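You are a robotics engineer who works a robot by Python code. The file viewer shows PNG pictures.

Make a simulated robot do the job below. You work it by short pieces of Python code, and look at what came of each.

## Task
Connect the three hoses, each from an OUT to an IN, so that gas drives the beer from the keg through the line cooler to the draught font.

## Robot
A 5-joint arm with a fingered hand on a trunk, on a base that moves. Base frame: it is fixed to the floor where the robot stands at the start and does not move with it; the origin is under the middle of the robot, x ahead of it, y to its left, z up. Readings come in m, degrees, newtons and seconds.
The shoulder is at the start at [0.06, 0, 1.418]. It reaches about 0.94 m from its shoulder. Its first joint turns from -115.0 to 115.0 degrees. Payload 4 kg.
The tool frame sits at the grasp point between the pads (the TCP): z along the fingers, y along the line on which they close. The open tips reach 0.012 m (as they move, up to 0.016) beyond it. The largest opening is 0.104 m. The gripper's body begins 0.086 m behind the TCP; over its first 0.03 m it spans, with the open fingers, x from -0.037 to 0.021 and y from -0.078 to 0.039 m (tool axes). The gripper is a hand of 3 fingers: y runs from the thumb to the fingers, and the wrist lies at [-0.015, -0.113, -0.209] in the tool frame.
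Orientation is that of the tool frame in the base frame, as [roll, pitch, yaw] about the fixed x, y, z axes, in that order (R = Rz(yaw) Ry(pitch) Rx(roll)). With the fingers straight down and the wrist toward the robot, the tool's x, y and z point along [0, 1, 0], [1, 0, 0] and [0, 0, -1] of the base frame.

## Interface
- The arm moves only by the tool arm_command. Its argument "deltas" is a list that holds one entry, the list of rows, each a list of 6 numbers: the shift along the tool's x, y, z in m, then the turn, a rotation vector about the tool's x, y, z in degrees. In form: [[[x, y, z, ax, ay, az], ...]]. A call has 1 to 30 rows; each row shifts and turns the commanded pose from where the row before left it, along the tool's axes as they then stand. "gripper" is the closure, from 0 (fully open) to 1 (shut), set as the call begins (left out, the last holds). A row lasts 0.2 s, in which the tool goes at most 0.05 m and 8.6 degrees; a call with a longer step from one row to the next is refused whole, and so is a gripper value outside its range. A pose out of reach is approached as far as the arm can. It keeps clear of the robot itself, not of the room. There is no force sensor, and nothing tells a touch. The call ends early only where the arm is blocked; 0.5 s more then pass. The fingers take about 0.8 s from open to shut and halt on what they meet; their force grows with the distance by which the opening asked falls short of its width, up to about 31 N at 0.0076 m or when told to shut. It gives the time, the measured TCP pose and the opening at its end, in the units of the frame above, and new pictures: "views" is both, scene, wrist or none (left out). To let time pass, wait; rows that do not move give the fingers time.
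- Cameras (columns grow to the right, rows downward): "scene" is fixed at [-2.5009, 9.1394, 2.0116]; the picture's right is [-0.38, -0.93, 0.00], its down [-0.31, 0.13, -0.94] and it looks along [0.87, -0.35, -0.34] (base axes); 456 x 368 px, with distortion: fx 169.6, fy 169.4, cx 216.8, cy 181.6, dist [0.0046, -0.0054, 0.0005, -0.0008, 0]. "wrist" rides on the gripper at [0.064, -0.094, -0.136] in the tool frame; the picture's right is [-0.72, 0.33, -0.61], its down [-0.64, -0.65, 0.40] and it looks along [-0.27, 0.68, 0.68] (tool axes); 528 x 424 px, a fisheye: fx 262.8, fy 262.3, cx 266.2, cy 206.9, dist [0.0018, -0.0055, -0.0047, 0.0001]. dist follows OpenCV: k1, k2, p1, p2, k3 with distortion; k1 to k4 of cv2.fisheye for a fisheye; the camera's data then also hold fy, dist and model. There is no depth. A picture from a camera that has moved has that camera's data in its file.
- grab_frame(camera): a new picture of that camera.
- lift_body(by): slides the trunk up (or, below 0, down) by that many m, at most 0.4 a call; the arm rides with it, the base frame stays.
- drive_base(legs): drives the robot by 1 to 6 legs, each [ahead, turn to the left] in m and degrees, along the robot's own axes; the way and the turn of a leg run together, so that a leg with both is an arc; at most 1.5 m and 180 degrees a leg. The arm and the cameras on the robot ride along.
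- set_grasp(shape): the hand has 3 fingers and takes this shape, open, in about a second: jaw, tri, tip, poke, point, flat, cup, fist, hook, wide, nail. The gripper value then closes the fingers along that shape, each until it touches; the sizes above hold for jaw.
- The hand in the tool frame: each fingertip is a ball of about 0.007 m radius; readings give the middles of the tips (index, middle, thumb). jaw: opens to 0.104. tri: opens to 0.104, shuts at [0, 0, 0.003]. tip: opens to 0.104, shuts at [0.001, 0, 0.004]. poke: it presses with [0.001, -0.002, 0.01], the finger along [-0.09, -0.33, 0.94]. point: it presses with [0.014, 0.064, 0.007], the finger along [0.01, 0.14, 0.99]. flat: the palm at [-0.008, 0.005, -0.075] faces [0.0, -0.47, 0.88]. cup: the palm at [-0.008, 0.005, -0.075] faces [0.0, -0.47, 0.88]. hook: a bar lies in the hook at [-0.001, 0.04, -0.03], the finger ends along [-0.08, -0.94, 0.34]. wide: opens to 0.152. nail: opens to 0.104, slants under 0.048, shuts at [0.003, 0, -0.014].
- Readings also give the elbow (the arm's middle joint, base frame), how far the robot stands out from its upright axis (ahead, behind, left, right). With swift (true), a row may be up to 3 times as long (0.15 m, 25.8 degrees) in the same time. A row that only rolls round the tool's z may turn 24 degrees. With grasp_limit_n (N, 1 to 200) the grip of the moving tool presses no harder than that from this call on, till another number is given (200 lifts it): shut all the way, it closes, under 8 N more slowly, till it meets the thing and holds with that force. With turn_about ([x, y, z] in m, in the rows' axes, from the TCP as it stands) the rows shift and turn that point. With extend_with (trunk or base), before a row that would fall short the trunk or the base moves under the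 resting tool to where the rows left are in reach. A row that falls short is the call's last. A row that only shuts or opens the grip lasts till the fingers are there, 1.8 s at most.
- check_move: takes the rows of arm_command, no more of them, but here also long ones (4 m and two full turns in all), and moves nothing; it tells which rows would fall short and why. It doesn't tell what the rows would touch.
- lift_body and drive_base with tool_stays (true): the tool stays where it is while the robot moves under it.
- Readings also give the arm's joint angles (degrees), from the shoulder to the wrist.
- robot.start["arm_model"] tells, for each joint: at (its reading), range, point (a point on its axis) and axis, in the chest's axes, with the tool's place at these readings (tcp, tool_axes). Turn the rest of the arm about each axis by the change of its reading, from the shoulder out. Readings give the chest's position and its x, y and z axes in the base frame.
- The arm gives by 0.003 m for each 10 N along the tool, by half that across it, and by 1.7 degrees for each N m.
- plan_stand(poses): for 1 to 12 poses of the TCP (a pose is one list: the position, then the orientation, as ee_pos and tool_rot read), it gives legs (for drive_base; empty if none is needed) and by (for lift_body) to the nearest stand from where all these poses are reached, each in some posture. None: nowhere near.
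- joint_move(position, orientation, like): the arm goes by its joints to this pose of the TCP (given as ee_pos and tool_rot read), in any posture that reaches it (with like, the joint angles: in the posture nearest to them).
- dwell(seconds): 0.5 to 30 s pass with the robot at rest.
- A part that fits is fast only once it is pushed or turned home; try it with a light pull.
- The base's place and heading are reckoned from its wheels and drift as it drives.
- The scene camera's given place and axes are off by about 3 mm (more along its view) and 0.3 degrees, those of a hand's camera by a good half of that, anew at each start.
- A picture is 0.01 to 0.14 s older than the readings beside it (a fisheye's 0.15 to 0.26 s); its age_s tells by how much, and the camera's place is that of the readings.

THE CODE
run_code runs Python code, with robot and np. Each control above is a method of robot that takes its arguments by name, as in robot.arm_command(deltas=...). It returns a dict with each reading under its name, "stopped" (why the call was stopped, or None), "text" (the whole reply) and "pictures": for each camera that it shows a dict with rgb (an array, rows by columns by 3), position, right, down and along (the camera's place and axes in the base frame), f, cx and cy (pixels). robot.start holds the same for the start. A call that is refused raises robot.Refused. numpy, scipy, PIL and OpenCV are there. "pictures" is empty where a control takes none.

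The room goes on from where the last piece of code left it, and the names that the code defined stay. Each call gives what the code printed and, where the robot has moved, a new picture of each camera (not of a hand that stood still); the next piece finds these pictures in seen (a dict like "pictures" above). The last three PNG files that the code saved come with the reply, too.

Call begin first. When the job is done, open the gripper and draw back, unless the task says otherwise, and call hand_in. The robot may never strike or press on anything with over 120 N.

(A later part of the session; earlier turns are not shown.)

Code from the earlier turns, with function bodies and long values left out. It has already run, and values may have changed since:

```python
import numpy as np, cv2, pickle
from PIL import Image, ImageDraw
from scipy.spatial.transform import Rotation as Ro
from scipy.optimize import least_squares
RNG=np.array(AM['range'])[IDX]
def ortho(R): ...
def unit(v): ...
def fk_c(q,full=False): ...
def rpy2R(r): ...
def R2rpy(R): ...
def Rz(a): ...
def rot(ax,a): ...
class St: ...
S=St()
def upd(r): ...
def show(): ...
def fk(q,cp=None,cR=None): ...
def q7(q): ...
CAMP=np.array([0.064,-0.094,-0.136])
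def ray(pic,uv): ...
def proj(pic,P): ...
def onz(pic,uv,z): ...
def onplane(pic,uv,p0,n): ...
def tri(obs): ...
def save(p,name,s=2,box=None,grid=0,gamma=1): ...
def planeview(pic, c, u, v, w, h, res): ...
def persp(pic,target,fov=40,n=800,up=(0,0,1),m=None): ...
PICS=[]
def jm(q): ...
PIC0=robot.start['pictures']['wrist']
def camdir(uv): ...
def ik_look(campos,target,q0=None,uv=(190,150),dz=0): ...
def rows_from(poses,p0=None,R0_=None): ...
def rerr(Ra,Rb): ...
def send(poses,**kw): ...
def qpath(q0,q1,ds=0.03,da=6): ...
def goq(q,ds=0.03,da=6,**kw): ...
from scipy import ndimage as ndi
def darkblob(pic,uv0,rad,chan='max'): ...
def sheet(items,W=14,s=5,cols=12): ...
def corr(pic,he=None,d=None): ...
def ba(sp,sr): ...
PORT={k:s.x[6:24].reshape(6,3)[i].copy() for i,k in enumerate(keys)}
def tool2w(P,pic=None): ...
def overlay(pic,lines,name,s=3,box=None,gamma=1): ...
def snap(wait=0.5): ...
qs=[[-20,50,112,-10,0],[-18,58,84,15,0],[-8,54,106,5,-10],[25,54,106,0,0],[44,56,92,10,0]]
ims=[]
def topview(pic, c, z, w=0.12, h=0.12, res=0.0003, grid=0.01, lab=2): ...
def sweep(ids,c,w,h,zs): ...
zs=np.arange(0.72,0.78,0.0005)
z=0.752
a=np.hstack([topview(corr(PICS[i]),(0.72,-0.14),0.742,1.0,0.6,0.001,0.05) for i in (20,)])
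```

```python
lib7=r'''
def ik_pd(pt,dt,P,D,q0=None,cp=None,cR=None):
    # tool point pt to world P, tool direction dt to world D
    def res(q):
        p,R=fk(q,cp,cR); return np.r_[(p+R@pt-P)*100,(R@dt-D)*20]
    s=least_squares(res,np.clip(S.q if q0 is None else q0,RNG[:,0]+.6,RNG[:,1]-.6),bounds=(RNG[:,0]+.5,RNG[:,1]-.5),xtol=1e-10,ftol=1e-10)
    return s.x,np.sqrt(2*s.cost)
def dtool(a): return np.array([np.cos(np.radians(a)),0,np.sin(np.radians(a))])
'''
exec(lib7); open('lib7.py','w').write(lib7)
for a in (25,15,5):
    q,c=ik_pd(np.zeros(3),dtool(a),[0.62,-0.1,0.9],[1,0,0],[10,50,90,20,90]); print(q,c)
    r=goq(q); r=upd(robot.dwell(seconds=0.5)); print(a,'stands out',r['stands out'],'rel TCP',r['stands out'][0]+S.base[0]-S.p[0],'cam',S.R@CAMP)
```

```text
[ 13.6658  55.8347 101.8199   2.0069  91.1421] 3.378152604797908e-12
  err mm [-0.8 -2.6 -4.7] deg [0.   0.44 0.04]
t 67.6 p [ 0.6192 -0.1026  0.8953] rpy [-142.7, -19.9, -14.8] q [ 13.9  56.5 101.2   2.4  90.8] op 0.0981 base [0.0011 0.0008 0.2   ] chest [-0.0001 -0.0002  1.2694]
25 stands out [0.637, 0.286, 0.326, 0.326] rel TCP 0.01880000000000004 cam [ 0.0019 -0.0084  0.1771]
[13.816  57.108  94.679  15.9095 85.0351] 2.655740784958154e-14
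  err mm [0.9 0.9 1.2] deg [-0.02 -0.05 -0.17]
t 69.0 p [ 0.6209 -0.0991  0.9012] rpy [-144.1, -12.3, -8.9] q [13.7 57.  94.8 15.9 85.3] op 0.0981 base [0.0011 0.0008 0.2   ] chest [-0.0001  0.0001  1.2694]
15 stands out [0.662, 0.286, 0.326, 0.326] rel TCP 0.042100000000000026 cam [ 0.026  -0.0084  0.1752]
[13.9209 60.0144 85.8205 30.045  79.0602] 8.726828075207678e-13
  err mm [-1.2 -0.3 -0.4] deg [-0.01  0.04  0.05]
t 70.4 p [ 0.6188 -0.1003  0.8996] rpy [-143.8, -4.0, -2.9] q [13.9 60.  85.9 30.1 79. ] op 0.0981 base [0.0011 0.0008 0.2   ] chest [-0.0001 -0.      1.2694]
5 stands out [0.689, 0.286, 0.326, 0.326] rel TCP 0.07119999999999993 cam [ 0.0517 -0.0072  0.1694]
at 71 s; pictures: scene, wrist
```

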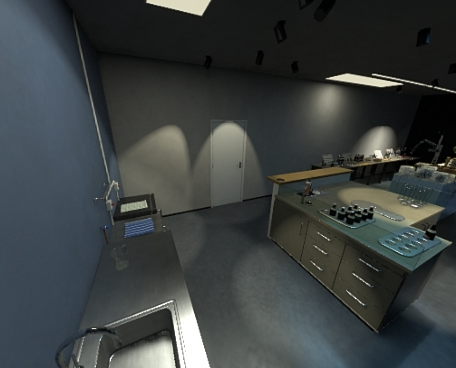

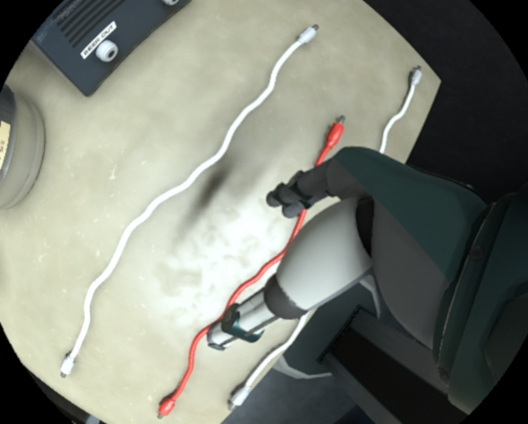

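```python
lib8=r'''
def detect_ports(pic,names=None,minsc=50):
    out=[]
    for k in (names or PORT):
        X=PORT[k]; uv=proj(pic,X)
        if not(10<uv[0]<518 and 10<uv[1]<414) or np.hypot(uv[0]-266,uv[1]-207)>275: continue
        v=X-pic['position']; rad=0.0048/np.linalg.norm(v)*262
        if rad<2.3 or unit(v)[0]<0.5: continue
        try: u,sc,ax=darkblob(pic,uv,rad)
        except Exception as e: continue
        if sc>minsc: out.append((k,pic,u,sc,uv))
    return out
def reloc(dets,apply=True):
    global NRM
    c=np.mean([PORT[d[0]] for d in dets],0)
    def T(x,X): return c+Rz(x[3])@(X-c)+x[:3]
    def res(x): return np.r_[np.ravel([(proj(p,T(x,PORT[k]))-u)/0.5 for k,p,u,_,_ in dets]),x[2]/0.0005,x[3]/0.5]
    s=least_squares(res,np.zeros(4),x_scale=[1e-3,1e-3,1e-3,.1]); x=s.x
    print('reloc mm',x[:3]*1000,'deg',round(x[3],2),'res px',np.round(s.fun[:-2]*0.5,1))
    if apply:
        x[2]=0
        for k in PORT: PORT[k]=T(x,PORT[k])
        NRM=Rz(x[3])@NRM
    return x
def showdets(dets,name='w3.png'):
    sheet([(p,u,[(u,(0,255,0)),(uv,(255,0,255))],f'{k} {sc:.0f}') for k,p,u,sc,uv in dets],cols=8).save(name)
'''
exec(lib8); open('lib8.py','w').write(lib8)
NRM=unit([1,0.019,0]); PORT0={k:v.copy() for k,v in PORT.items()}
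goq([0,45,125,-45,0])
r=upd(robot.drive_base(legs=[[0,-15],[0.155,0]])); show()
pics=[]
for q in ([5,45,125,-45,0],[-20,40,120,-45,0]):
    print(fk(q)[0]); 
    if fk(q)[0][0]<0.77:
        goq(q); pics.append(snap())
dets=sum([detect_ports(p) for p in pics],[]); showdets(dets); reloc(dets,False)
```

```text
err mm [ 1.8  0.8 -1.8] deg [-0.5  -0.12  0.4 ]
t 74.9 p [0.5991 0.016  0.9744] rpy [161.9, 0.5, 90.4] q [ -0.1  45.3 124.6 -44.8  -0.7] op 0.0981 base [0.0011 0.0008 0.2   ] chest [-0.0001  0.0002  1.2694]
t 77.5 p [ 0.731  -0.184   0.9738] rpy [162.2, 0.3, 75.0] q [ -0.1  45.3 124.5 -44.6  -0.5] op 0.0981 base [  0.146   -0.0433 -15.2   ] chest [ 0.1484 -0.0413  1.2684]
[ 0.7152 -0.2295  0.9747]
  err mm [-1.9 -2.5  1.5] deg [-0.35  0.18  0.02]
t 79.0 p [ 0.7133 -0.232   0.9762] rpy [162.1, 0.4, 69.7] q [  5.2  45.  125.  -44.8  -0.5] op 0.0981 base [  0.1458  -0.0433 -15.2   ] chest [ 0.1466 -0.0415  1.2689]
pic 22
[0.8028 0.0069 1.0528]
reloc mm [-3.7576 -6.2475 -0.0083] deg -0.16 res px [-0.1  0.1  0.1 -0.2]
at 79 s; pictures: scene, wrist, w3.png
```

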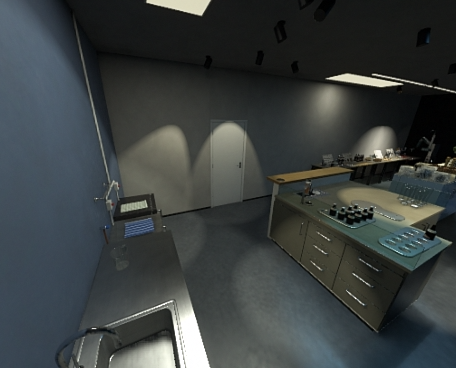

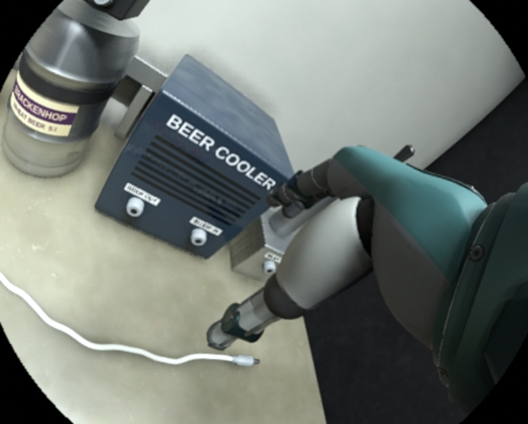

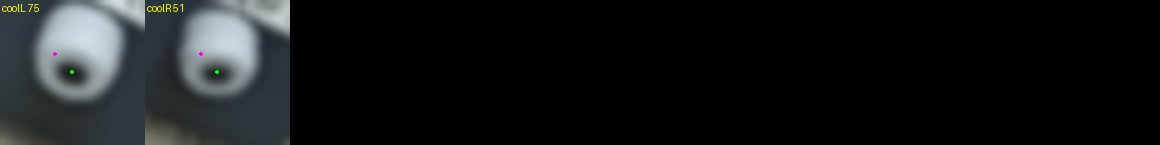

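```python
reloc(dets)
upd(robot.lift_body(by=-0.08)); show()
for q in ([-5,52,122,-62,-75],[-25,48,124,-60,-80],[-35,30,135,-60,-50]):
    p,R=fk(q); print(p,p+R@CAMP)
    if p[0]<0.8:
        goq(q); pics.append(snap())
dets=sum([detect_ports(p) for p in pics],[]); showdets(dets); reloc(dets,False)
```

```text
reloc mm [-3.7576 -6.2475 -0.0083] deg -0.16 res px [-0.1  0.1  0.1 -0.2]
t 81.0 p [ 0.7153 -0.2329  0.896 ] rpy [162.1, 0.4, 69.7] q [  5.2  45.  124.9 -44.8  -0.5] op 0.0981 base [  0.1458  -0.0433 -15.2   ] chest [ 0.1483 -0.0407  1.1894]
[ 0.7654 -0.189   0.9098] [ 0.5968 -0.1348  0.916 ]
  err mm [-2.   0.7 -0.7] deg [ 0.2 -0.1 -0.1]
t 84.3 p [ 0.7634 -0.1883  0.9091] rpy [-176.1, 63.5, 133.6] q [ -5.1  52.1 122.2 -62.4 -74.7] op 0.0981 base [  0.1458  -0.0433 -15.2   ] chest [ 0.1483 -0.0406  1.1895]
pic 23
[0.7773 0.0084 0.9351] [ 0.6005 -0.0038  0.9396]
  err mm [ 1.   0.5 -1.1] deg [-0.06  0.15  0.09]
t 87.1 p [0.7783 0.0089 0.934 ] rpy [-166.0, 65.8, 164.8] q [-25.1  48.  123.7 -59.6 -80. ] op 0.0981 base [  0.1458  -0.0433 -15.2   ] chest [ 0.1484 -0.0406  1.1895]
pic 24
[0.7284 0.1121 1.0377] [0.5516 0.098  1.0373]
  err mm [-0.3  1.3  0.5] deg [ 0.08 -0.23  0.12]
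t 89.3 p [0.7281 0.1134 1.0382] rpy [149.3, 47.8, 126.7] q [-35.1  30.2 134.9 -60.3 -49.9] op 0.0981 base [  0.1458  -0.0433 -15.2   ] chest [ 0.1483 -0.0405  1.1894]
pic 25
reloc mm [ 1.0247 -0.508   0.1434] deg -0.13 res px [ 0.4 -0.2  0.1 -0.   0.1  0.1 -0.4 -0.1 -0.3 -0.1 -0.4 -0.3 -0.   0.3  0.5 -0.8  0.5 -0.   0.1  0.2]
at 90 s; pictures: scene, wrist, w3.png
```

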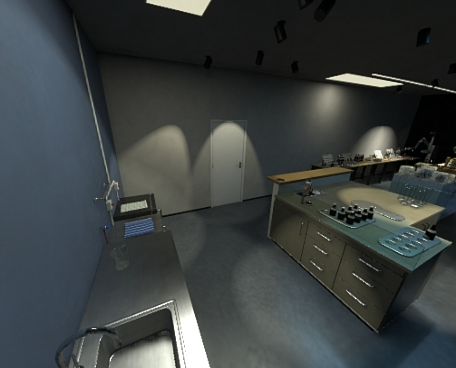

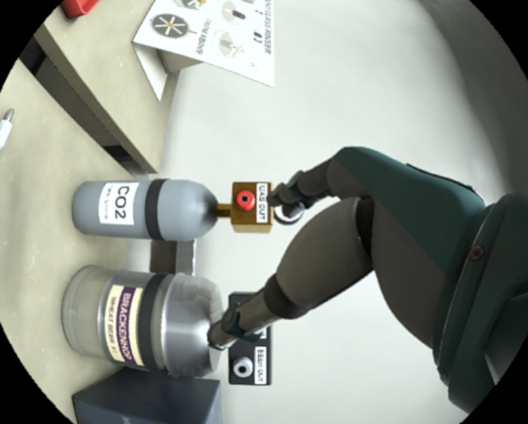

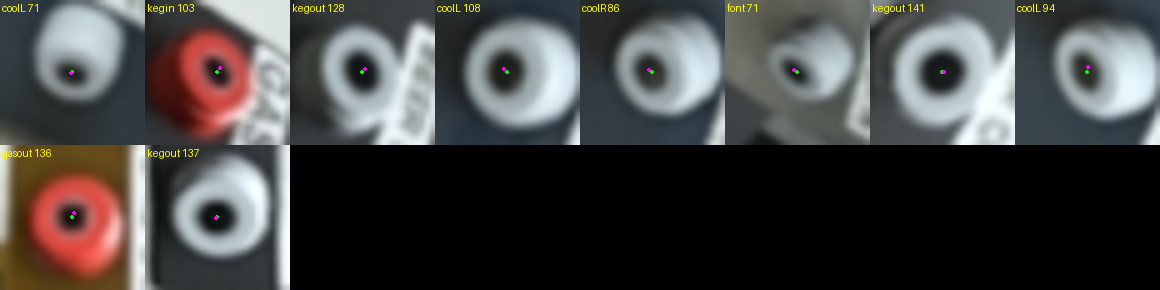

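```python
reloc(dets); print(PORT,NRM)
lib9=r'''
TIPS=np.array([[0.0061,0.0155,0.0037],[-0.0107,0.0155,0.0039],[-0.0004,-0.0155,0.003]])
def grasp_R(dw,a,psi=0):
    dw=unit(dw); dn=unit(np.array([0,0,-1.])-dw*(-dw[2])); dn=rot(dw,psi)@dn
    ca,sa=np.cos(np.radians(a)),np.sin(np.radians(a))
    x=ca*dw-sa*dn; z=sa*dw+ca*dn
    return np.array([x,np.cross(z,x),z]).T
def grasp_pose(F,dw,a,psi,ztab,back=0.0065,clear=0.0005):
    R=grasp_R(dw,a,psi); T=TIPS@R.T
    mid=(T[0]+T[1])/4+T[2]/2
    dw=unit(dw); side=unit(np.cross([0,0,1],dw))
    p=np.array(F,float)-dw*(back+T[0]@dw)-side*(mid@side)
    p[2]=ztab+clear+0.007-T[:,2].min()
    return p,R
def ik_full(P,R,q0,cp=None,cR=None):
    def res(q):
        p,Rq=fk(q,cp,cR); return np.r_[(p-P)*1000,rerr(Rq,R)]
    s=least_squares(res,np.clip(q0,RNG[:,0]+.6,RNG[:,1]-.6),bounds=(RNG[:,0]+.5,RNG[:,1]-.5)); return s.x,np.sqrt(2*s.cost)
def plan_grasp(F,dw,ztab,q0,psi=0,a=None,cp=None,cR=None,**kw):
    # free: the tilt a (or psi if a is given)
    def par(x): return (x[5],psi) if a is None else (a,x[5])
    def res(x):
        P,R=grasp_pose(F,dw,*par(x),ztab,**kw); p,Rq=fk(x[:5],cp,cR); return np.r_[(p-P)*1000,rerr(Rq,R)]
    s=least_squares(res,np.r_[np.clip(q0,RNG[:,0]+.6,RNG[:,1]-.6),20 if a is None else 0],bounds=(np.r_[RNG[:,0]+.5,-60],np.r_[RNG[:,1]-.5,60]))
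    P,R=grasp_pose(F,dw,*par(s.x),ztab,**kw)
    return s.x[:5],par(s.x),P,R,np.sqrt(2*s.cost)
def line(P1,R1,ds=0.02,da=5,n=None):
    rv=Ro.from_matrix(R1@S.R.T).as_rotvec()
    n=n or int(max(1,np.ceil(np.linalg.norm(P1-S.p)/ds),np.ceil(np.degrees(np.linalg.norm(rv))/da)))
    return [(S.p+(P1-S.p)*i/n,Ro.from_rotvec(rv*i/n).as_matrix()@S.R) for i in range(1,n+1)]
def settle(t=0.5):
    return upd(robot.dwell(seconds=t))
def grip(g,n=3,**kw):
    r=upd(robot.arm_command(deltas=[[[0]*6]*n],gripper=g,**kw)); print('opening',r['opening'],np.array(r['fingertips']).ravel()); return r
def plugdraw(F,d,col=(0,255,0),view=None):
    F=np.array(F); d=unit(d); s=unit(np.cross(d,(F-view) if view is not None else [0,0,1]))
    pr=[(0.018,0),(0.018,0.0042),(0,0.0042),(0,0.009),(-0.026,0.009),(-0.038,0.005)]
    pts=[F+d*u+s*v for u,v in pr[::-1]]+[F+d*u-s*v for u,v in pr]
    return [(np.array(pts),col)]
'''
exec(lib9); open('lib9.py','w').write(lib9)
ZT=0.740
F=np.array([0.7035,0.230,0.749]); dw=np.array([0,1.,0])
q,ap,P,R,c=plan_grasp(F,dw,ZT,[-40,60,100,-20,20]); print(q,ap,P,c)
qa,c=ik_full(P+[0,0,0.09],R,q); print(qa,c)
goq([-38,35,135,-30,0],gripper=0.58)
goq(qa); p=snap(); print(S.r['opening'],S.r['fingertips'])
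overlay(p,plugdraw(F,dw,view=p['position']),'w1.png',2)
```

```text
reloc mm [ 1.0247 -0.508   0.1434] deg -0.13 res px [ 0.4 -0.2  0.1 -0.   0.1  0.1 -0.4 -0.1 -0.3 -0.1 -0.4 -0.3 -0.   0.3  0.5 -0.8  0.5 -0.   0.1  0.2]
{'gasout': array([0.8615, 0.195 , 1.022 ]), 'kegin': array([0.863 , 0.0474, 1.0218]), 'kegout': array([ 0.8635, -0.0164,  1.0218]), 'coolL': array([ 0.8668, -0.1789,  0.8008]), 'coolR': array([ 0.8688, -0.2894,  0.8003]), 'font': array([ 0.8705, -0.4454,  0.8002])} [0.9999 0.0139 0.    ]
[-40.8577  67.0127 102.9974 -31.8666  32.6748] (np.float64(21.10265308954555), 0) [0.7035 0.2165 0.755 ] 4.172620491267954e-13
[-40.8569  52.6334 111.5017 -25.9916  32.6741] 0.000530510512244266
  err mm [0.  0.6 0. ] deg [ 0.24 -0.03 -0.38]
t 92.4 p [0.6137 0.1309 0.9002] rpy [176.9, -0.2, 112.3] q [-38.   35.1 134.9 -30.1   0.5] op 0.0436 base [  0.1458  -0.0433 -15.2   ] chest [ 0.1483 -0.0405  1.1895]
  err mm [-0.4 -0.6 -0.7] deg [-0.1  -0.09  0.36]
t 94.1 p [0.703  0.2159 0.8444] rpy [179.9, -21.0, 90.4] q [-40.8  52.8 111.2 -25.9  32.4] op 0.0436 base [  0.1458  -0.0433 -15.2   ] chest [ 0.1482 -0.0406  1.1895]
pic 26
0.0436 [[0.0062, 0.0279, 0.0044], [-0.0107, 0.0294, 0.0036], [-0.0001, -0.0297, 0.0024]]
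at 95 s; pictures: scene, wrist, w1.png
```

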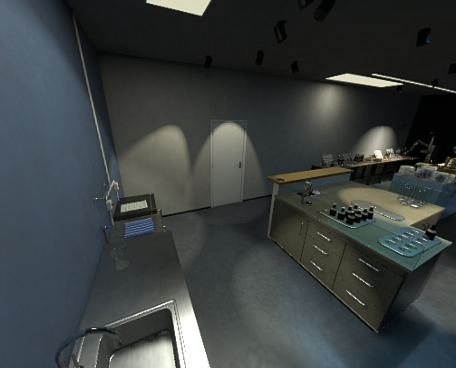

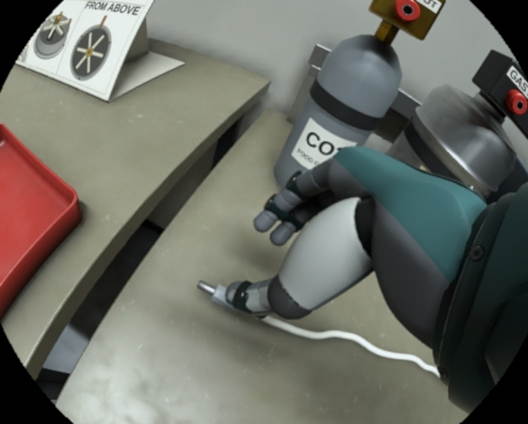

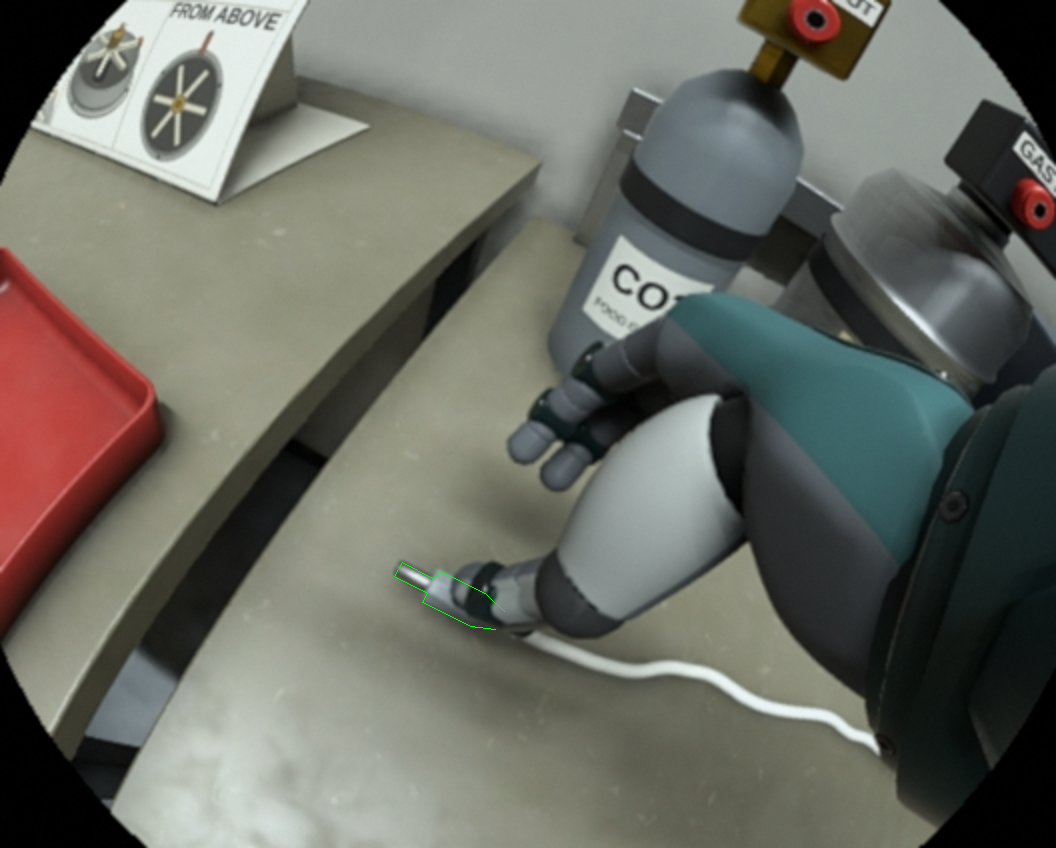

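```python
pa=p
q2,c=ik_pd(np.zeros(3),dtool(15),[0.745,0.22,0.80],[1,0,0],[-40,60,90,20,110]); print(q2,c,fk(q2)[0]+fk(q2)[1]@CAMP)
goq(q2); pb=snap()
goq(qa)
qb,c=ik_full(P+[0,0,0.025],R,q); send(line(*fk(qb))); pc=snap()
for z in (0.749,):
    Image.fromarray(np.hstack([topview(pp,(0.7035,0.225),z,0.08,0.08,0.00016,0.005) for pp in (pa,pb,pc)])).save('w1.png')
```

```text
[-40.5478  62.0562  89.4102  15.3091 124.9886] 2.384869682452098e-14 [0.7716 0.1859 0.9719]
  err mm [ 1.  -0.2  0.3] deg [ 0.06  0.08 -0.31]
t 98.5 p [0.746  0.2198 0.8003] rpy [-135.3, -10.7, -10.8] q [-40.5  62.2  89.1  15.6 125.2] op 0.0436 base [  0.1458  -0.0433 -15.2   ] chest [ 0.1483 -0.0404  1.1895]
pic 27
  err mm [-1.3 -0.6  0.2] deg [-0.2   0.19  0.27]
t 102.7 p [0.7021 0.2159 0.8452] rpy [-179.8, -20.9, 90.2] q [-40.9  52.6 111.3 -25.5  32.5] op 0.0436 base [  0.1458  -0.0433 -15.2   ] chest [ 0.1483 -0.0405  1.1895]
  err mm [ 1.8 -0.4  0.4] deg [-0.1  -0.09  0.07]
pic 28
at 104 s; pictures: scene, wrist, w1.png
```

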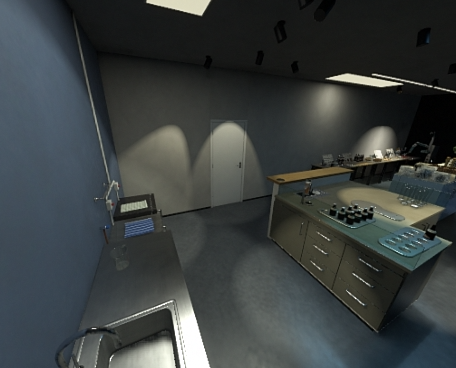

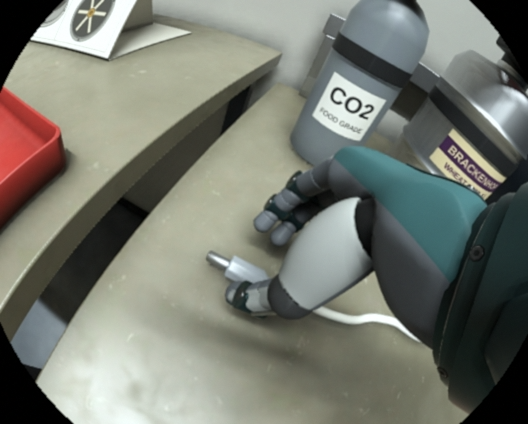

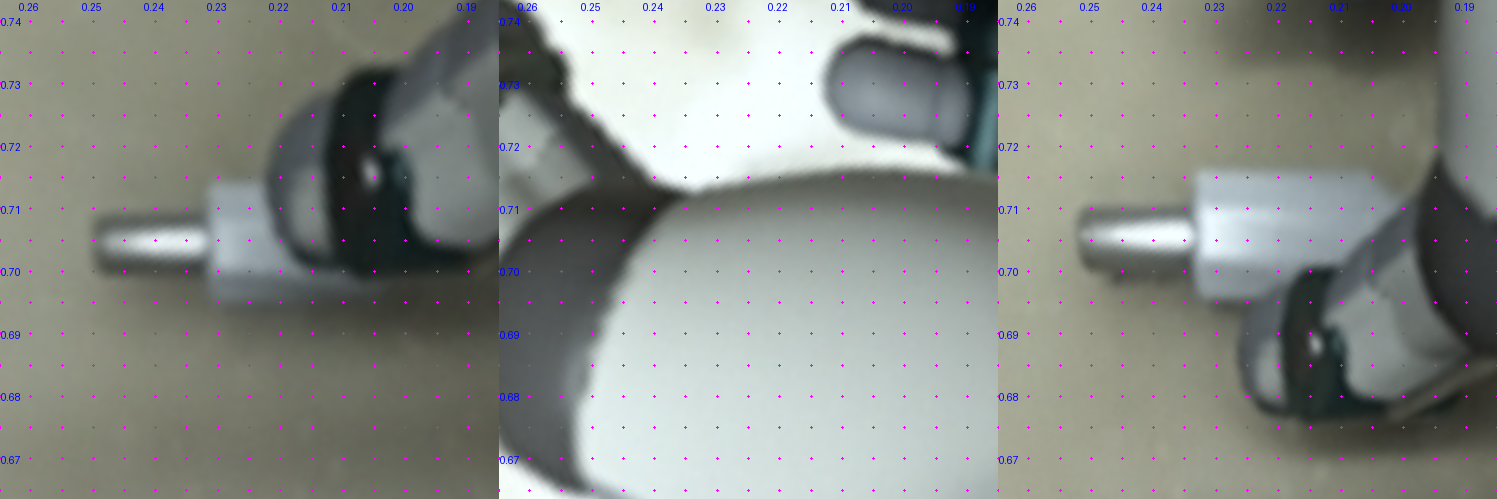

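```python
send(line(*fk(qa)))
q2,c=ik_pd(np.zeros(3),dtool(10),[0.675,0.225,0.80],[1,0,0],[-40,60,90,20,110]); print(q2,c,fk(q2)[0]+fk(q2)[1]@CAMP)
goq(q2); pb=snap()
q3,c=ik_look([0.53,0.19,0.86],[0.705,0.235,0.75],[-45,70,120,-60,-20],uv=(160,230)); print(q3,c,fk(q3)[0],fk(q3)[0]+fk(q3)[1]@CAMP, fk_c(q3,True)[2][3]+[0,0,S.cp[2]])
Image.fromarray(np.hstack([topview(pp,(0.7035,0.225),0.749,0.08,0.08,0.00016,0.005) for pp in (pa,pb,pc)])).save('w1.png')
print('tab',sweep([26,28,29],(0.76,0.265),0.04,0.06,zs),sweep([26,28,29],(0.61,0.24),0.06,0.06,zs))
```

```text
err mm [-0.3  0.   0.4] deg [ 0.4   0.19 -0.33]
[-44.1758  57.506   99.9101  13.4717 125.2245] 4.247492701255045e-14 [0.7144 0.1983 0.9708]
  err mm [-0.9 -0.2 -1. ] deg [ 0.12  0.02 -0.18]
t 109.4 p [0.6741 0.2248 0.799 ] rpy [-137.6, -7.4, -6.9] q [-44.3  57.7  99.6  13.6 125.5] op 0.0436 base [  0.1458  -0.0433 -15.2   ] chest [ 0.1483 -0.0405  1.1895]
pic 29
[-43.6694  63.9028 115.2097 -65.2776 -33.9119] 0.011095610655084805 [0.706  0.2052 0.8214] [0.5353 0.1777 0.8607] [0.3233 0.2514 0.9512]
tab (np.float64(0.7399999999999978), np.float32(0.5314333)) (np.float64(0.72), np.float32(0.15425667))
at 110 s; pictures: scene, wrist, w1.png
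```

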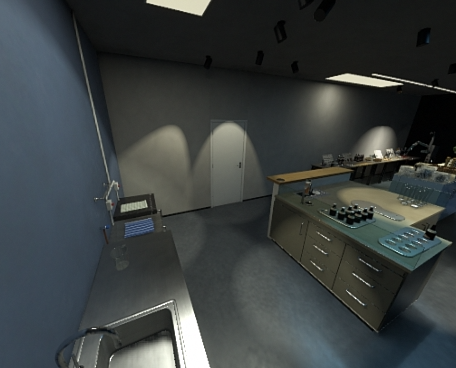

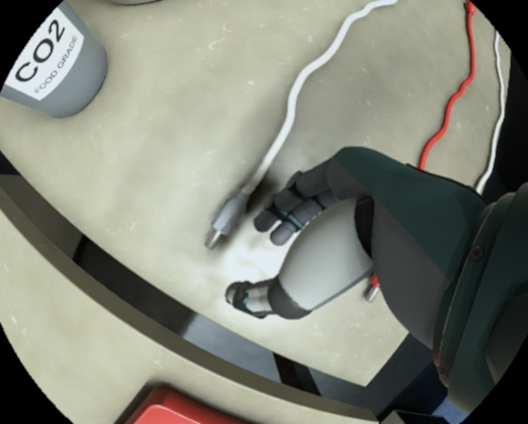

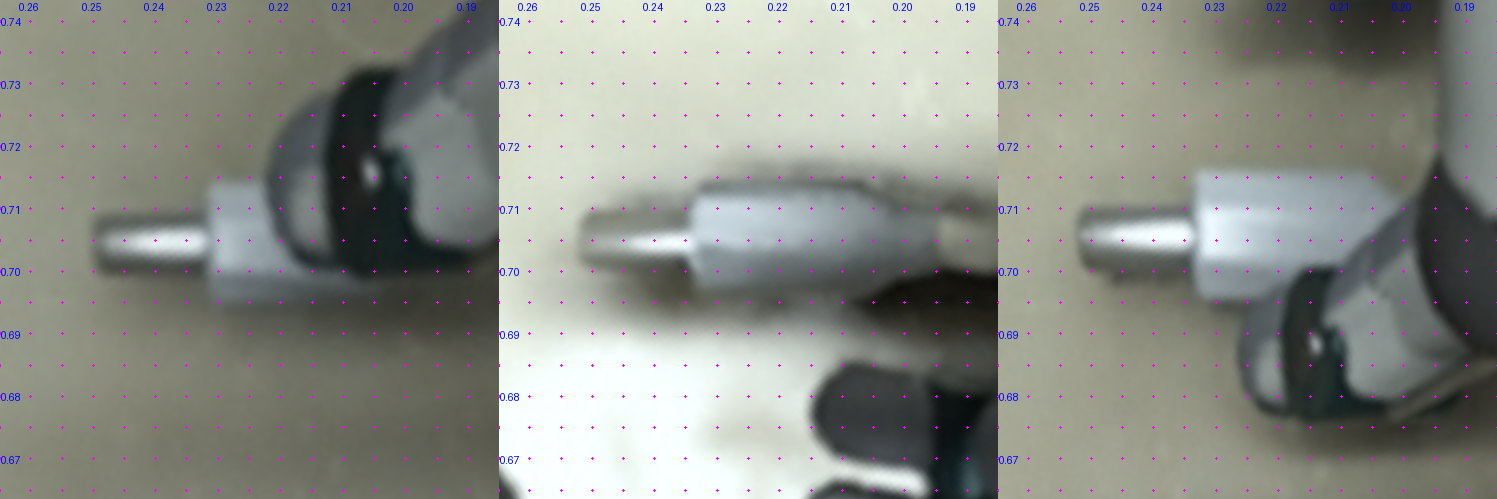

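```python
F=np.array([0.7055,0.2325,0.749]); dw=Rz(0.6)@[0,1.,0]
q,ap,P,R,c=plan_grasp(F,dw,ZT,[-40,60,100,-20,20],clear=0.0008); print(q,ap,P,c)
goq(ik_full(P+[0,0,0.07],R,q)[0])
send(line(P+[0,0,0.012],R),gripper=0.66); settle(); print((S.p-P)*1000)
send(line(P,R,ds=0.004)); settle(); print((S.p-P)*1000,rerr(S.R,R),S.r['fingertips'])
p1=snap(0)
grip(1,5,grasp_limit_n=6); p2=snap(); print((S.p-P)*1000,S.op,S.r['fingertips'])
Image.fromarray(np.hstack([np.array(overlay(pp,plugdraw(F,dw,view=pp['position']),None,5,(190,190,330,330))) for pp in (p1,p2)])).save('w1.png')
```

```text
[-41.0135  67.0622 102.2847 -31.0097  32.0794] (np.float64(20.660723108309995), 0) [0.7056 0.219  0.7552] 3.336807727600039e-13
  err mm [1.  1.  0.5] deg [-0.26 -0.1   0.47]
t 113.9 p [0.7066 0.22   0.8257] rpy [179.9, -20.4, 91.1] q [-41.   55.9 108.8 -26.5  31.6] op 0.0436 base [  0.1458  -0.0433 -15.2   ] chest [ 0.1483 -0.0405  1.1895]
  err mm [ 0.6 -1.   0.1] deg [ 0.14 -0.09 -0.14]
[ 0.5585 -0.9876 12.1755]
  err mm [0.7 0.3 1.4] deg [ 0.14 -0.09 -0.04]
[0.6585 0.2124 1.2755] [ 0.1412 -0.1856 -0.0708] [[0.0055, 0.0239, 0.0046], [-0.0108, 0.0241, 0.0039], [-0.0002, -0.0255, 0.0028]]
pic 30
opening 0.0167 [ 0.0065  0.0125  0.0032 -0.0107  0.0144  0.0021  0.0001 -0.0147  0.002 ]
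pic 31
[ 1.1585 -0.2876  0.9755] 0.0167 [[0.0065, 0.0125, 0.0032], [-0.0107, 0.0144, 0.0021], [0.0001, -0.0147, 0.002]]
at 120 s; pictures: scene, wrist, w1.png
```

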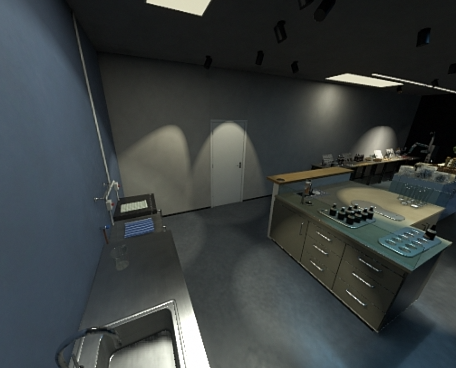

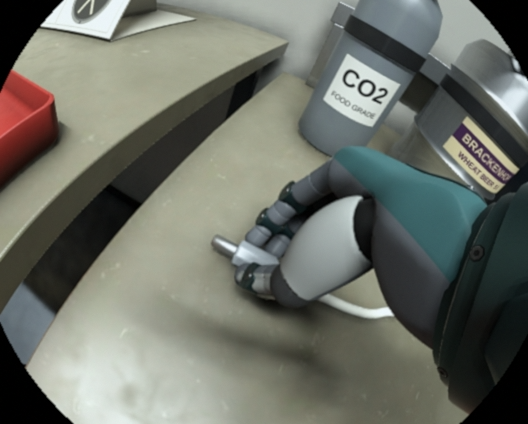

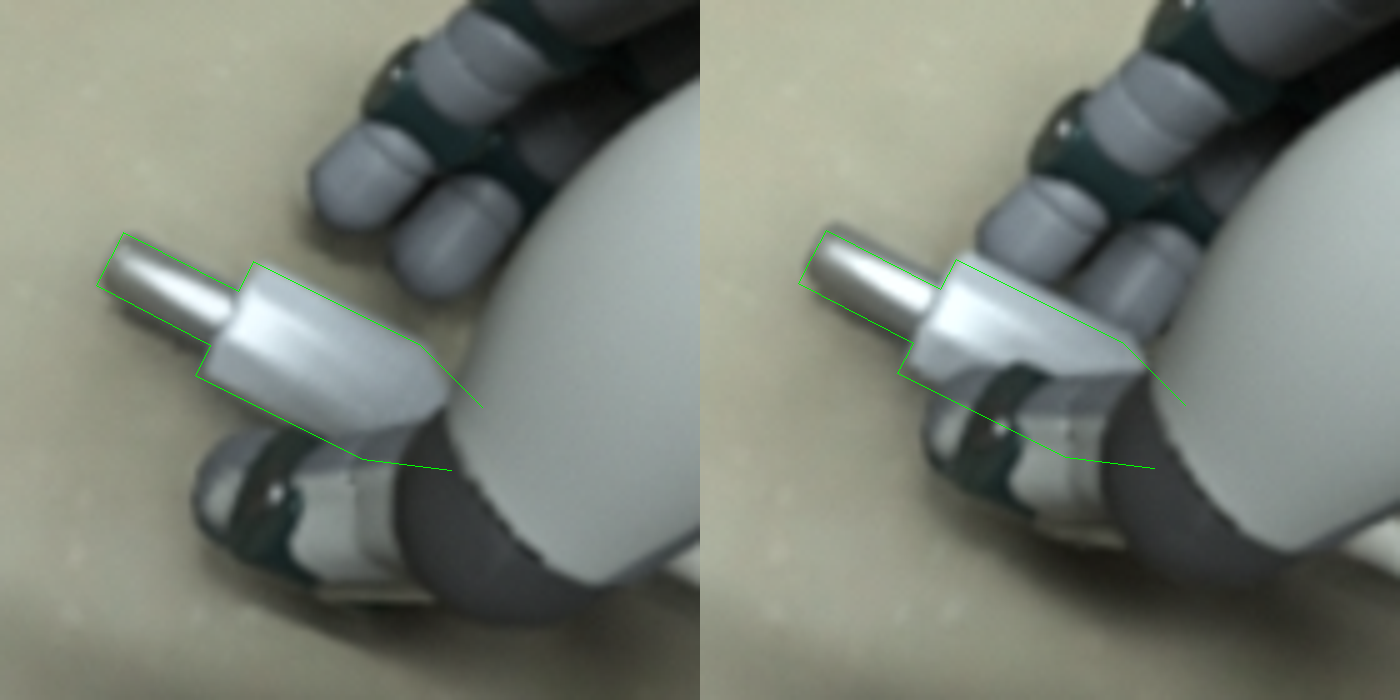

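```python
def mv(dw_,n=1,**kw):
    d=S.R.T@np.array(dw_,float)/n
    return upd(robot.arm_command(deltas=[[d.tolist()+[0,0,0]]*n],**kw))
grip(0.7,4)
for i in range(4):
    mv([0,0,-0.001]); r=settle(); T=tool2w(r['fingertips']); print((S.p-P)*1000,rerr(S.R,R).round(2),np.array(r['fingertips']).ravel()*1000,'tips z',T[:,2])
p=snap(0); overlay(p,plugdraw(F,dw,view=p['position']),'w1.png',5,(190,190,330,330))
```

```text
opening 0.0319 [ 0.0065  0.0222  0.0033 -0.0112  0.0224  0.004  -0.0001 -0.0243  0.0028]
[ 0.2585 -1.2876  1.3755] [ 0.14 -0.19 -0.07] [  6.5  22.2   3.3 -11.2  22.4   4.   -0.1 -24.3   2.8] tips z [0.7559 0.749  0.7539]
[ 0.7585 -1.0876  1.1755] [ 0.04 -0.28 -0.11] [  6.5  22.2   3.3 -11.2  22.4   4.   -0.1 -24.3   2.8] tips z [0.7557 0.7488 0.7536]
[ 1.8585 -0.4876  1.0755] [-0.06 -0.09  0.06] [  6.5  22.2   3.3 -11.8  22.8   3.7  -0.1 -24.3   2.8] tips z [0.7555 0.7487 0.7536]
[ 2.1585 -0.2876  0.9755] [-0.06 -0.19  0.13] [  6.5  22.2   3.3 -11.8  22.8   3.7  -0.1 -24.3   2.8] tips z [0.7555 0.7487 0.7535]
pic 32
at 125 s; pictures: scene, wrist, w1.png
```

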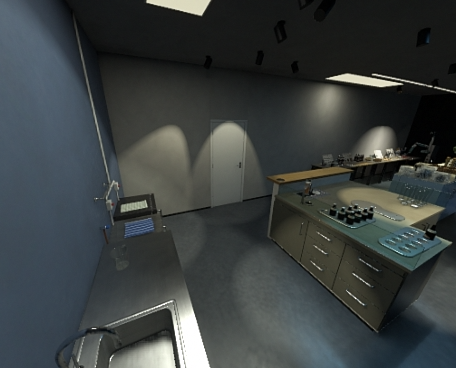

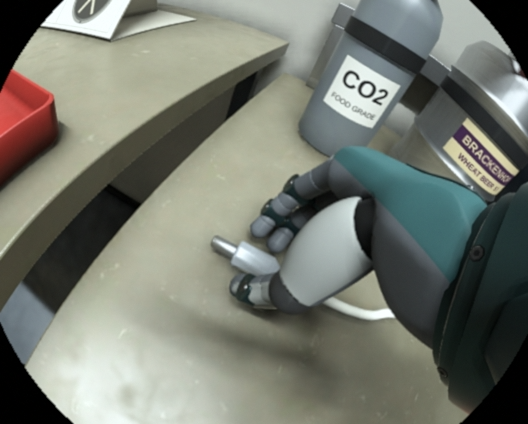

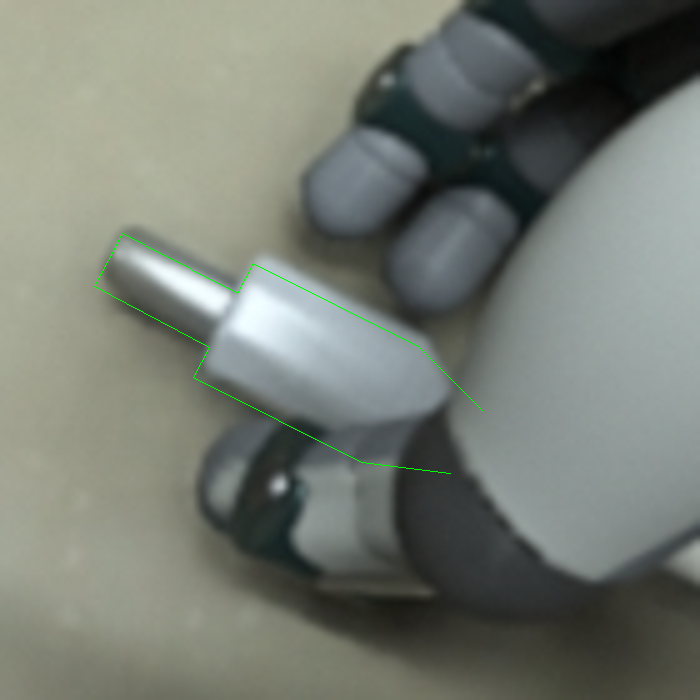

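```python
ZT=0.742
mv([0,0,0.009],2); settle(); print((S.p-P)*1000)
p=snap(0)
F=np.array([0.7055,0.2325,0.751])
def topfit(pp,F,dw,name='w1.png'):
    return overlay(pp,plugdraw(F,dw,view=pp['position']),name,5,np.r_[proj(pp,F)-70,proj(pp,F)+70])
q,ap,P,R,c=plan_grasp(F,dw,ZT,S.q,psi=-5,clear=0.0003); print(q,ap,P,c,(P+TIPS@R.T)[:,2]-0.751)
send(line(P+[0,0,0.004],R,da=2)); settle(); print((S.p-P)*1000,rerr(S.R,R))
send(line(P,R,ds=0.003)); r=settle(); print((S.p-P)*1000,rerr(S.R,R),tool2w(r['fingertips'])[:,2])
p1=snap(0)
grip(1,5,grasp_limit_n=6); grip(1,4,grasp_limit_n=200); p2=snap(); print((S.p-P)*1000,S.op,S.r['fingertips'])
Image.fromarray(np.hstack([np.array(topfit(pp,F,dw,None)) for pp in (p1,p2)])).save('w1.png')
```

```text
[-0.7415  0.2124  6.2755]
pic 33
[-40.9616  68.6423 104.1137 -39.8745  31.8745] (np.float64(22.845105846909405), -5) [0.7053 0.2189 0.7557] 2.2949125110313327e-13 [ 0.005  -0.0017  0.0004]
  err mm [ 0.5  0.6 -0.7] deg [ 0.15 -0.06  0.17]
[0.5768 0.4606 2.8321] [ 0.15   -0.0636  0.1674]
  err mm [-0.5 -0.8 -0.8] deg [ 0.05 -0.07  0.07]
[-0.4232 -0.7394 -0.6679] [ 0.0501 -0.0685  0.0674] [0.7565 0.749  0.7502]
pic 34
opening 0.0127 [ 0.0062  0.011   0.0041 -0.0106  0.0131  0.0045  0.0005 -0.0159  0.0027]
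opening 0.0093 [ 0.0055  0.0107  0.003  -0.0102  0.0119  0.0039  0.0008 -0.0129  0.0031]
pic 35
[-0.5232 -1.0394  0.7321] 0.0091 [[0.0055, 0.0107, 0.003], [-0.0124, 0.0127, 0.0039], [0.0008, -0.0129, 0.0031]]
Traceback (most recent call last):
  File "code26", line 13, in <module>
    Image.fromarray(np.hstack([np.array(topfit(pp,F,dw,None)) for pp in (p1,p2)])).save('w1.png')
                                        ~~~~~~^^^^^^^^^^^^^^
  File "code26", line 7, in topfit
    return overlay(pp,plugdraw(F,dw,view=pp['position']),name,5,np.r_[proj(pp,F)-70,proj(pp,F)+70])
  File "code13", line 7, in overlay
    box=box or (0,0,528,424); box=[int(b) for b in box]; im=save(pic,None,s,box,gamma=gamma); d=ImageDraw.Draw(im)
        ^^^^^^^^^^^^^^^^^^^^
ValueError: The truth value of an array with more than one element is ambiguous. Use a.any() or a.all()
at 133 s; pictures: scene, wrist
```

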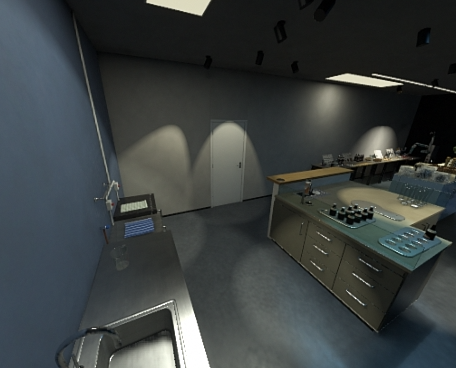

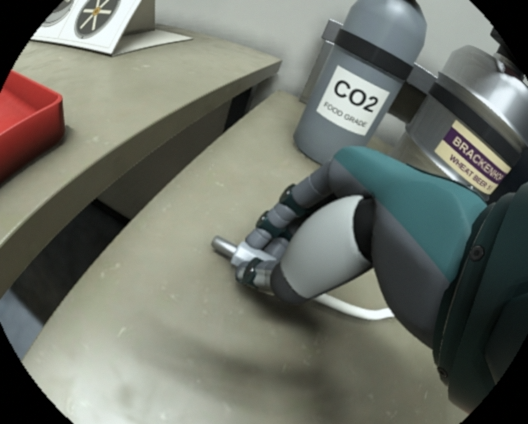

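```python
def topfit(pp,F,dw,name='w1.png'):
    return overlay(pp,plugdraw(F,dw,view=pp['position'])+[(t,(255,0,0)) for t in (tool2w(S.r['fingertips'],pp))],name,5,tuple(np.r_[np.round(proj(pp,F))-70,np.round(proj(pp,F))+70]))
Image.fromarray(np.hstack([np.array(topfit(pp,F,dw,None)) for pp in (p1,p2)])).save('w1.png')
print(tool2w(S.r['fingertips']))
```

```text
[[0.7154 0.2242 0.7568]
 [0.7183 0.2081 0.7492]
 [0.6922 0.2197 0.7527]]
at 133 s; pictures: w1.png
```

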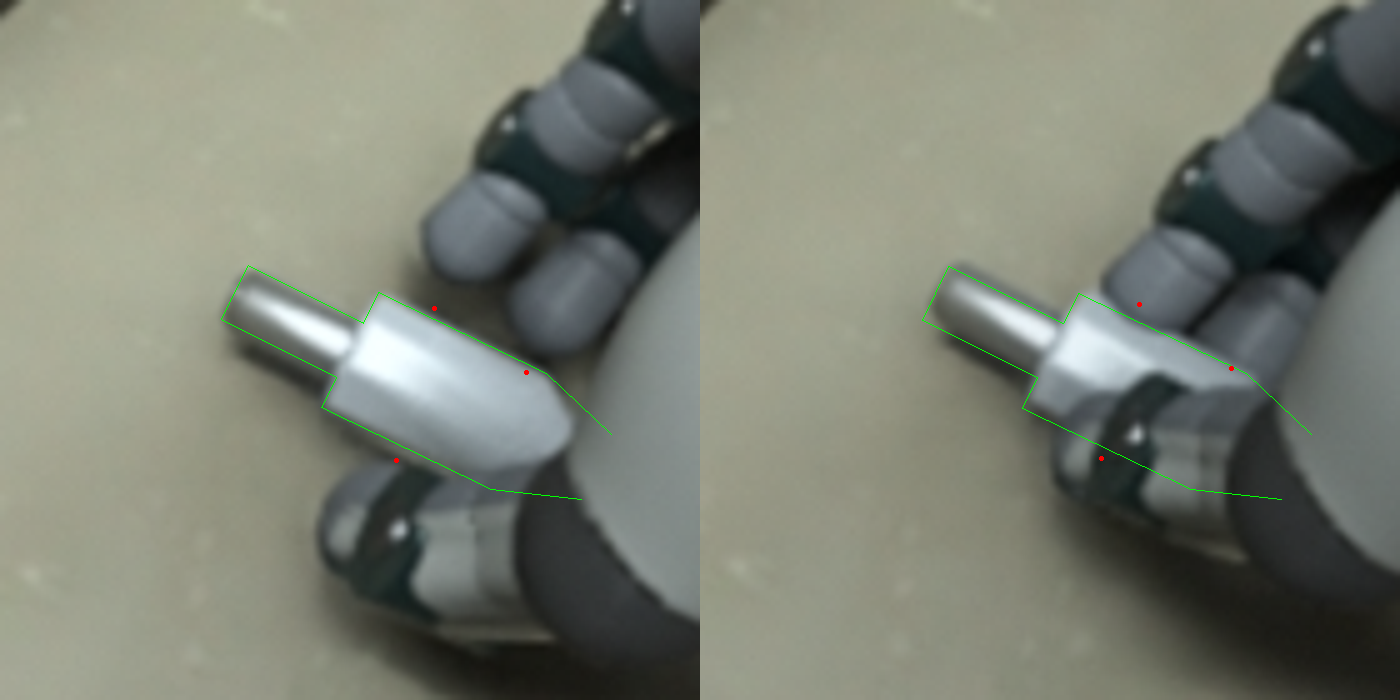

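```python
Ft=S.R.T@(F+[0.0003,-0.0003,0]-S.p); dt=S.R.T@dw; print(Ft,dt)
def inhand(pp,Ft,dt,name='w1.png',extra=[],s=5,W=70):
    Fw=tool2w(Ft,pp); d=pp['tR']@dt; c=np.round(proj(pp,tool2w([0.015,0,0.012],pp)))
    return overlay(pp,plugdraw(Fw,d,view=pp['position'])+extra,name,s,tuple(np.r_[c-W,c+W]))
mv([0,0,0.06],5); p3=snap(); print(S.op,S.r['fingertips'])
Image.fromarray(np.hstack([np.array(inhand(pp,Ft,dt,None)) for pp in (p2,p3)])).save('w1.png')
```

```text
[0.011  0.0006 0.0106] [ 0.9212 -0.0003  0.3891]
pic 36
0.009 [[0.0055, 0.0107, 0.003], [-0.0124, 0.0127, 0.0039], [-0.0003, -0.0135, 0.003]]
at 134 s; pictures: scene, wrist, w1.png
```

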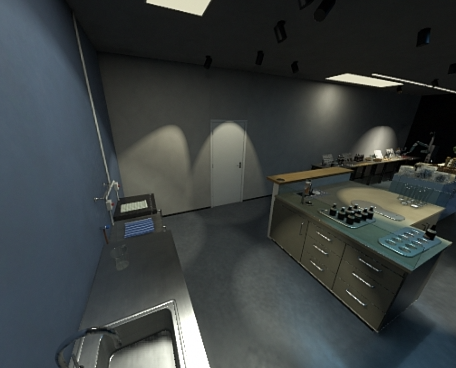

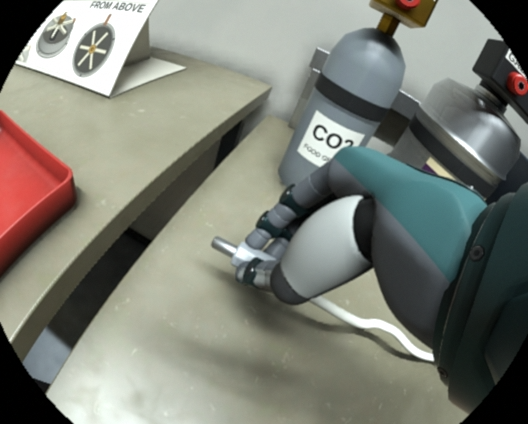

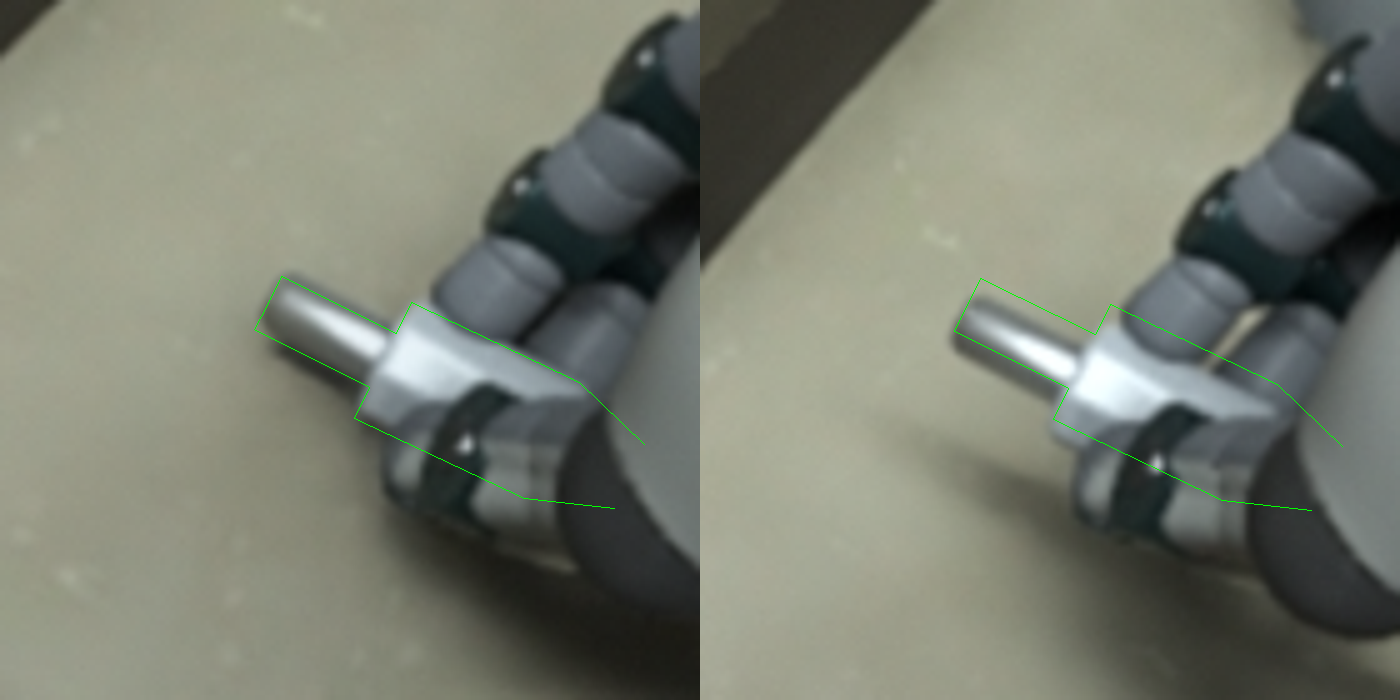

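```python
lib10=r'''
def hdir(yaw,pitch=0): return np.array([np.cos(np.radians(yaw))*np.cos(np.radians(pitch)),np.sin(np.radians(yaw))*np.cos(np.radians(pitch)),np.sin(np.radians(pitch))])
def plugpath(Ft,dt,wps,ds=0.02,da=4):
    # wps: list of (F world, direction world)
    F0=S.p+S.R@Ft; d0=S.R@dt; q=S.q.copy(); poses=[]; qs=[]
    for F1,d1 in wps:
        F1=np.array(F1,float); d1=unit(d1); ax=np.cross(d0,d1); ang=np.degrees(np.arctan2(np.linalg.norm(ax),d0@d1))
        n=int(max(1,np.ceil(np.linalg.norm(F1-F0)/ds),np.ceil(ang/da)))
        for i in range(1,n+1):
            d=rot(ax,ang*i/n)@d0 if ang>1e-6 else d1
            q2,c=ik_pd(Ft,dt,F0+(F1-F0)*i/n,d,q)
            assert c<0.02,('unreachable',F0+(F1-F0)*i/n,q2,c)
            if np.abs(q2-q).max()>5: poses+=qpath(q,q2,0.03,6)
            else: poses.append(fk(q2))
            q=q2; qs.append(q)
        F0,d0=F1,d1
    return poses,np.array(qs)
def circle(c,n,r,k=24):
    n=unit(n); a=unit(np.cross(n,[0,0,1.] if abs(n[2])<.9 else [1.,0,0])); b=np.cross(n,a); t=np.linspace(0,2*np.pi,k+1)[:,None]
    return np.array(c)+r*(np.cos(t)*a+np.sin(t)*b)
def portdraw(k):
    X=PORT[k]
    return [(circle(X,NRM,0.0045),(255,0,255)),(circle(X,NRM,0.011),(255,0,255)),(circle(X+NRM*0.025,NRM,0.013),(0,255,255)),(np.array([X,X-NRM*0.05]),(255,255,0))]
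def plugnow(Ft,dt,k):
    Fw=S.p+S.R@Ft; d=S.R@dt; tip=Fw+0.018*d; side=np.cross([0,0,1],NRM); e=tip-PORT[k]
    print('tip rel port mm: along %.1f left %.1f up %.1f'%(e@NRM*1000,e@side*1000,e[2]*1000),' yaw %.1f pitch %.1f'%(np.degrees(np.arcsin(d@side)),np.degrees(np.arcsin(d[2]))))
'''
exec(lib10); open('lib10.py','w').write(lib10)
Ft=Ft+[0,-0.003,0]
X=PORT['coolL']
poses,qs=plugpath(Ft,dt,[([0.72,0.21,0.85],hdir(75)),([0.76,0.13,0.85],hdir(25)),([0.77,0.03,0.85],NRM),([0.78,-0.15,0.83],NRM),(X-NRM*0.06,NRM)])
print(len(poses),qs[::4].round(1))
send(poses); p=snap(); show(); plugnow(Ft,dt,'coolL')
inhand(p,Ft,dt,'w1.png',portdraw('coolL'),4,130)
```

```text
39 [[-40.   56.1 109.2 -26.7  36. ]
 [-37.   51.  104.9  -4.5  51.2]
 [-34.2  51.3 102.6   3.2  65.2]
 [-31.8  51.4 102.1   6.6  79.1]
 [-29.7  51.4 102.3   7.8  93.1]
 [-24.6  50.4 105.5   6.  102.2]
 [-18.7  50.2 107.    4.7 107. ]
 [-10.9  51.5 105.7   4.7  98.8]
 [ -3.4  53.5 102.4   5.4  90.9]
 [  0.6  61.2  91.6   8.2  86.7]]
  err mm [-1.1 -0.8  0.9] deg [ 0.13 -0.04 -0.06]
pic 37
t 143.6 p [ 0.7915 -0.1857  0.8049] rpy [-144.0, -18.9, -12.5] q [ 0.6 60.9 91.7  8.4 86.8] op 0.0 base [  0.1458  -0.0433 -15.2   ] chest [ 0.1482 -0.0399  1.1904]
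tip rel port mm: along -43.1 left -0.8 up 0.9  yaw -0.1 pitch 0.0
at 144 s; pictures: scene, wrist, w1.png
```

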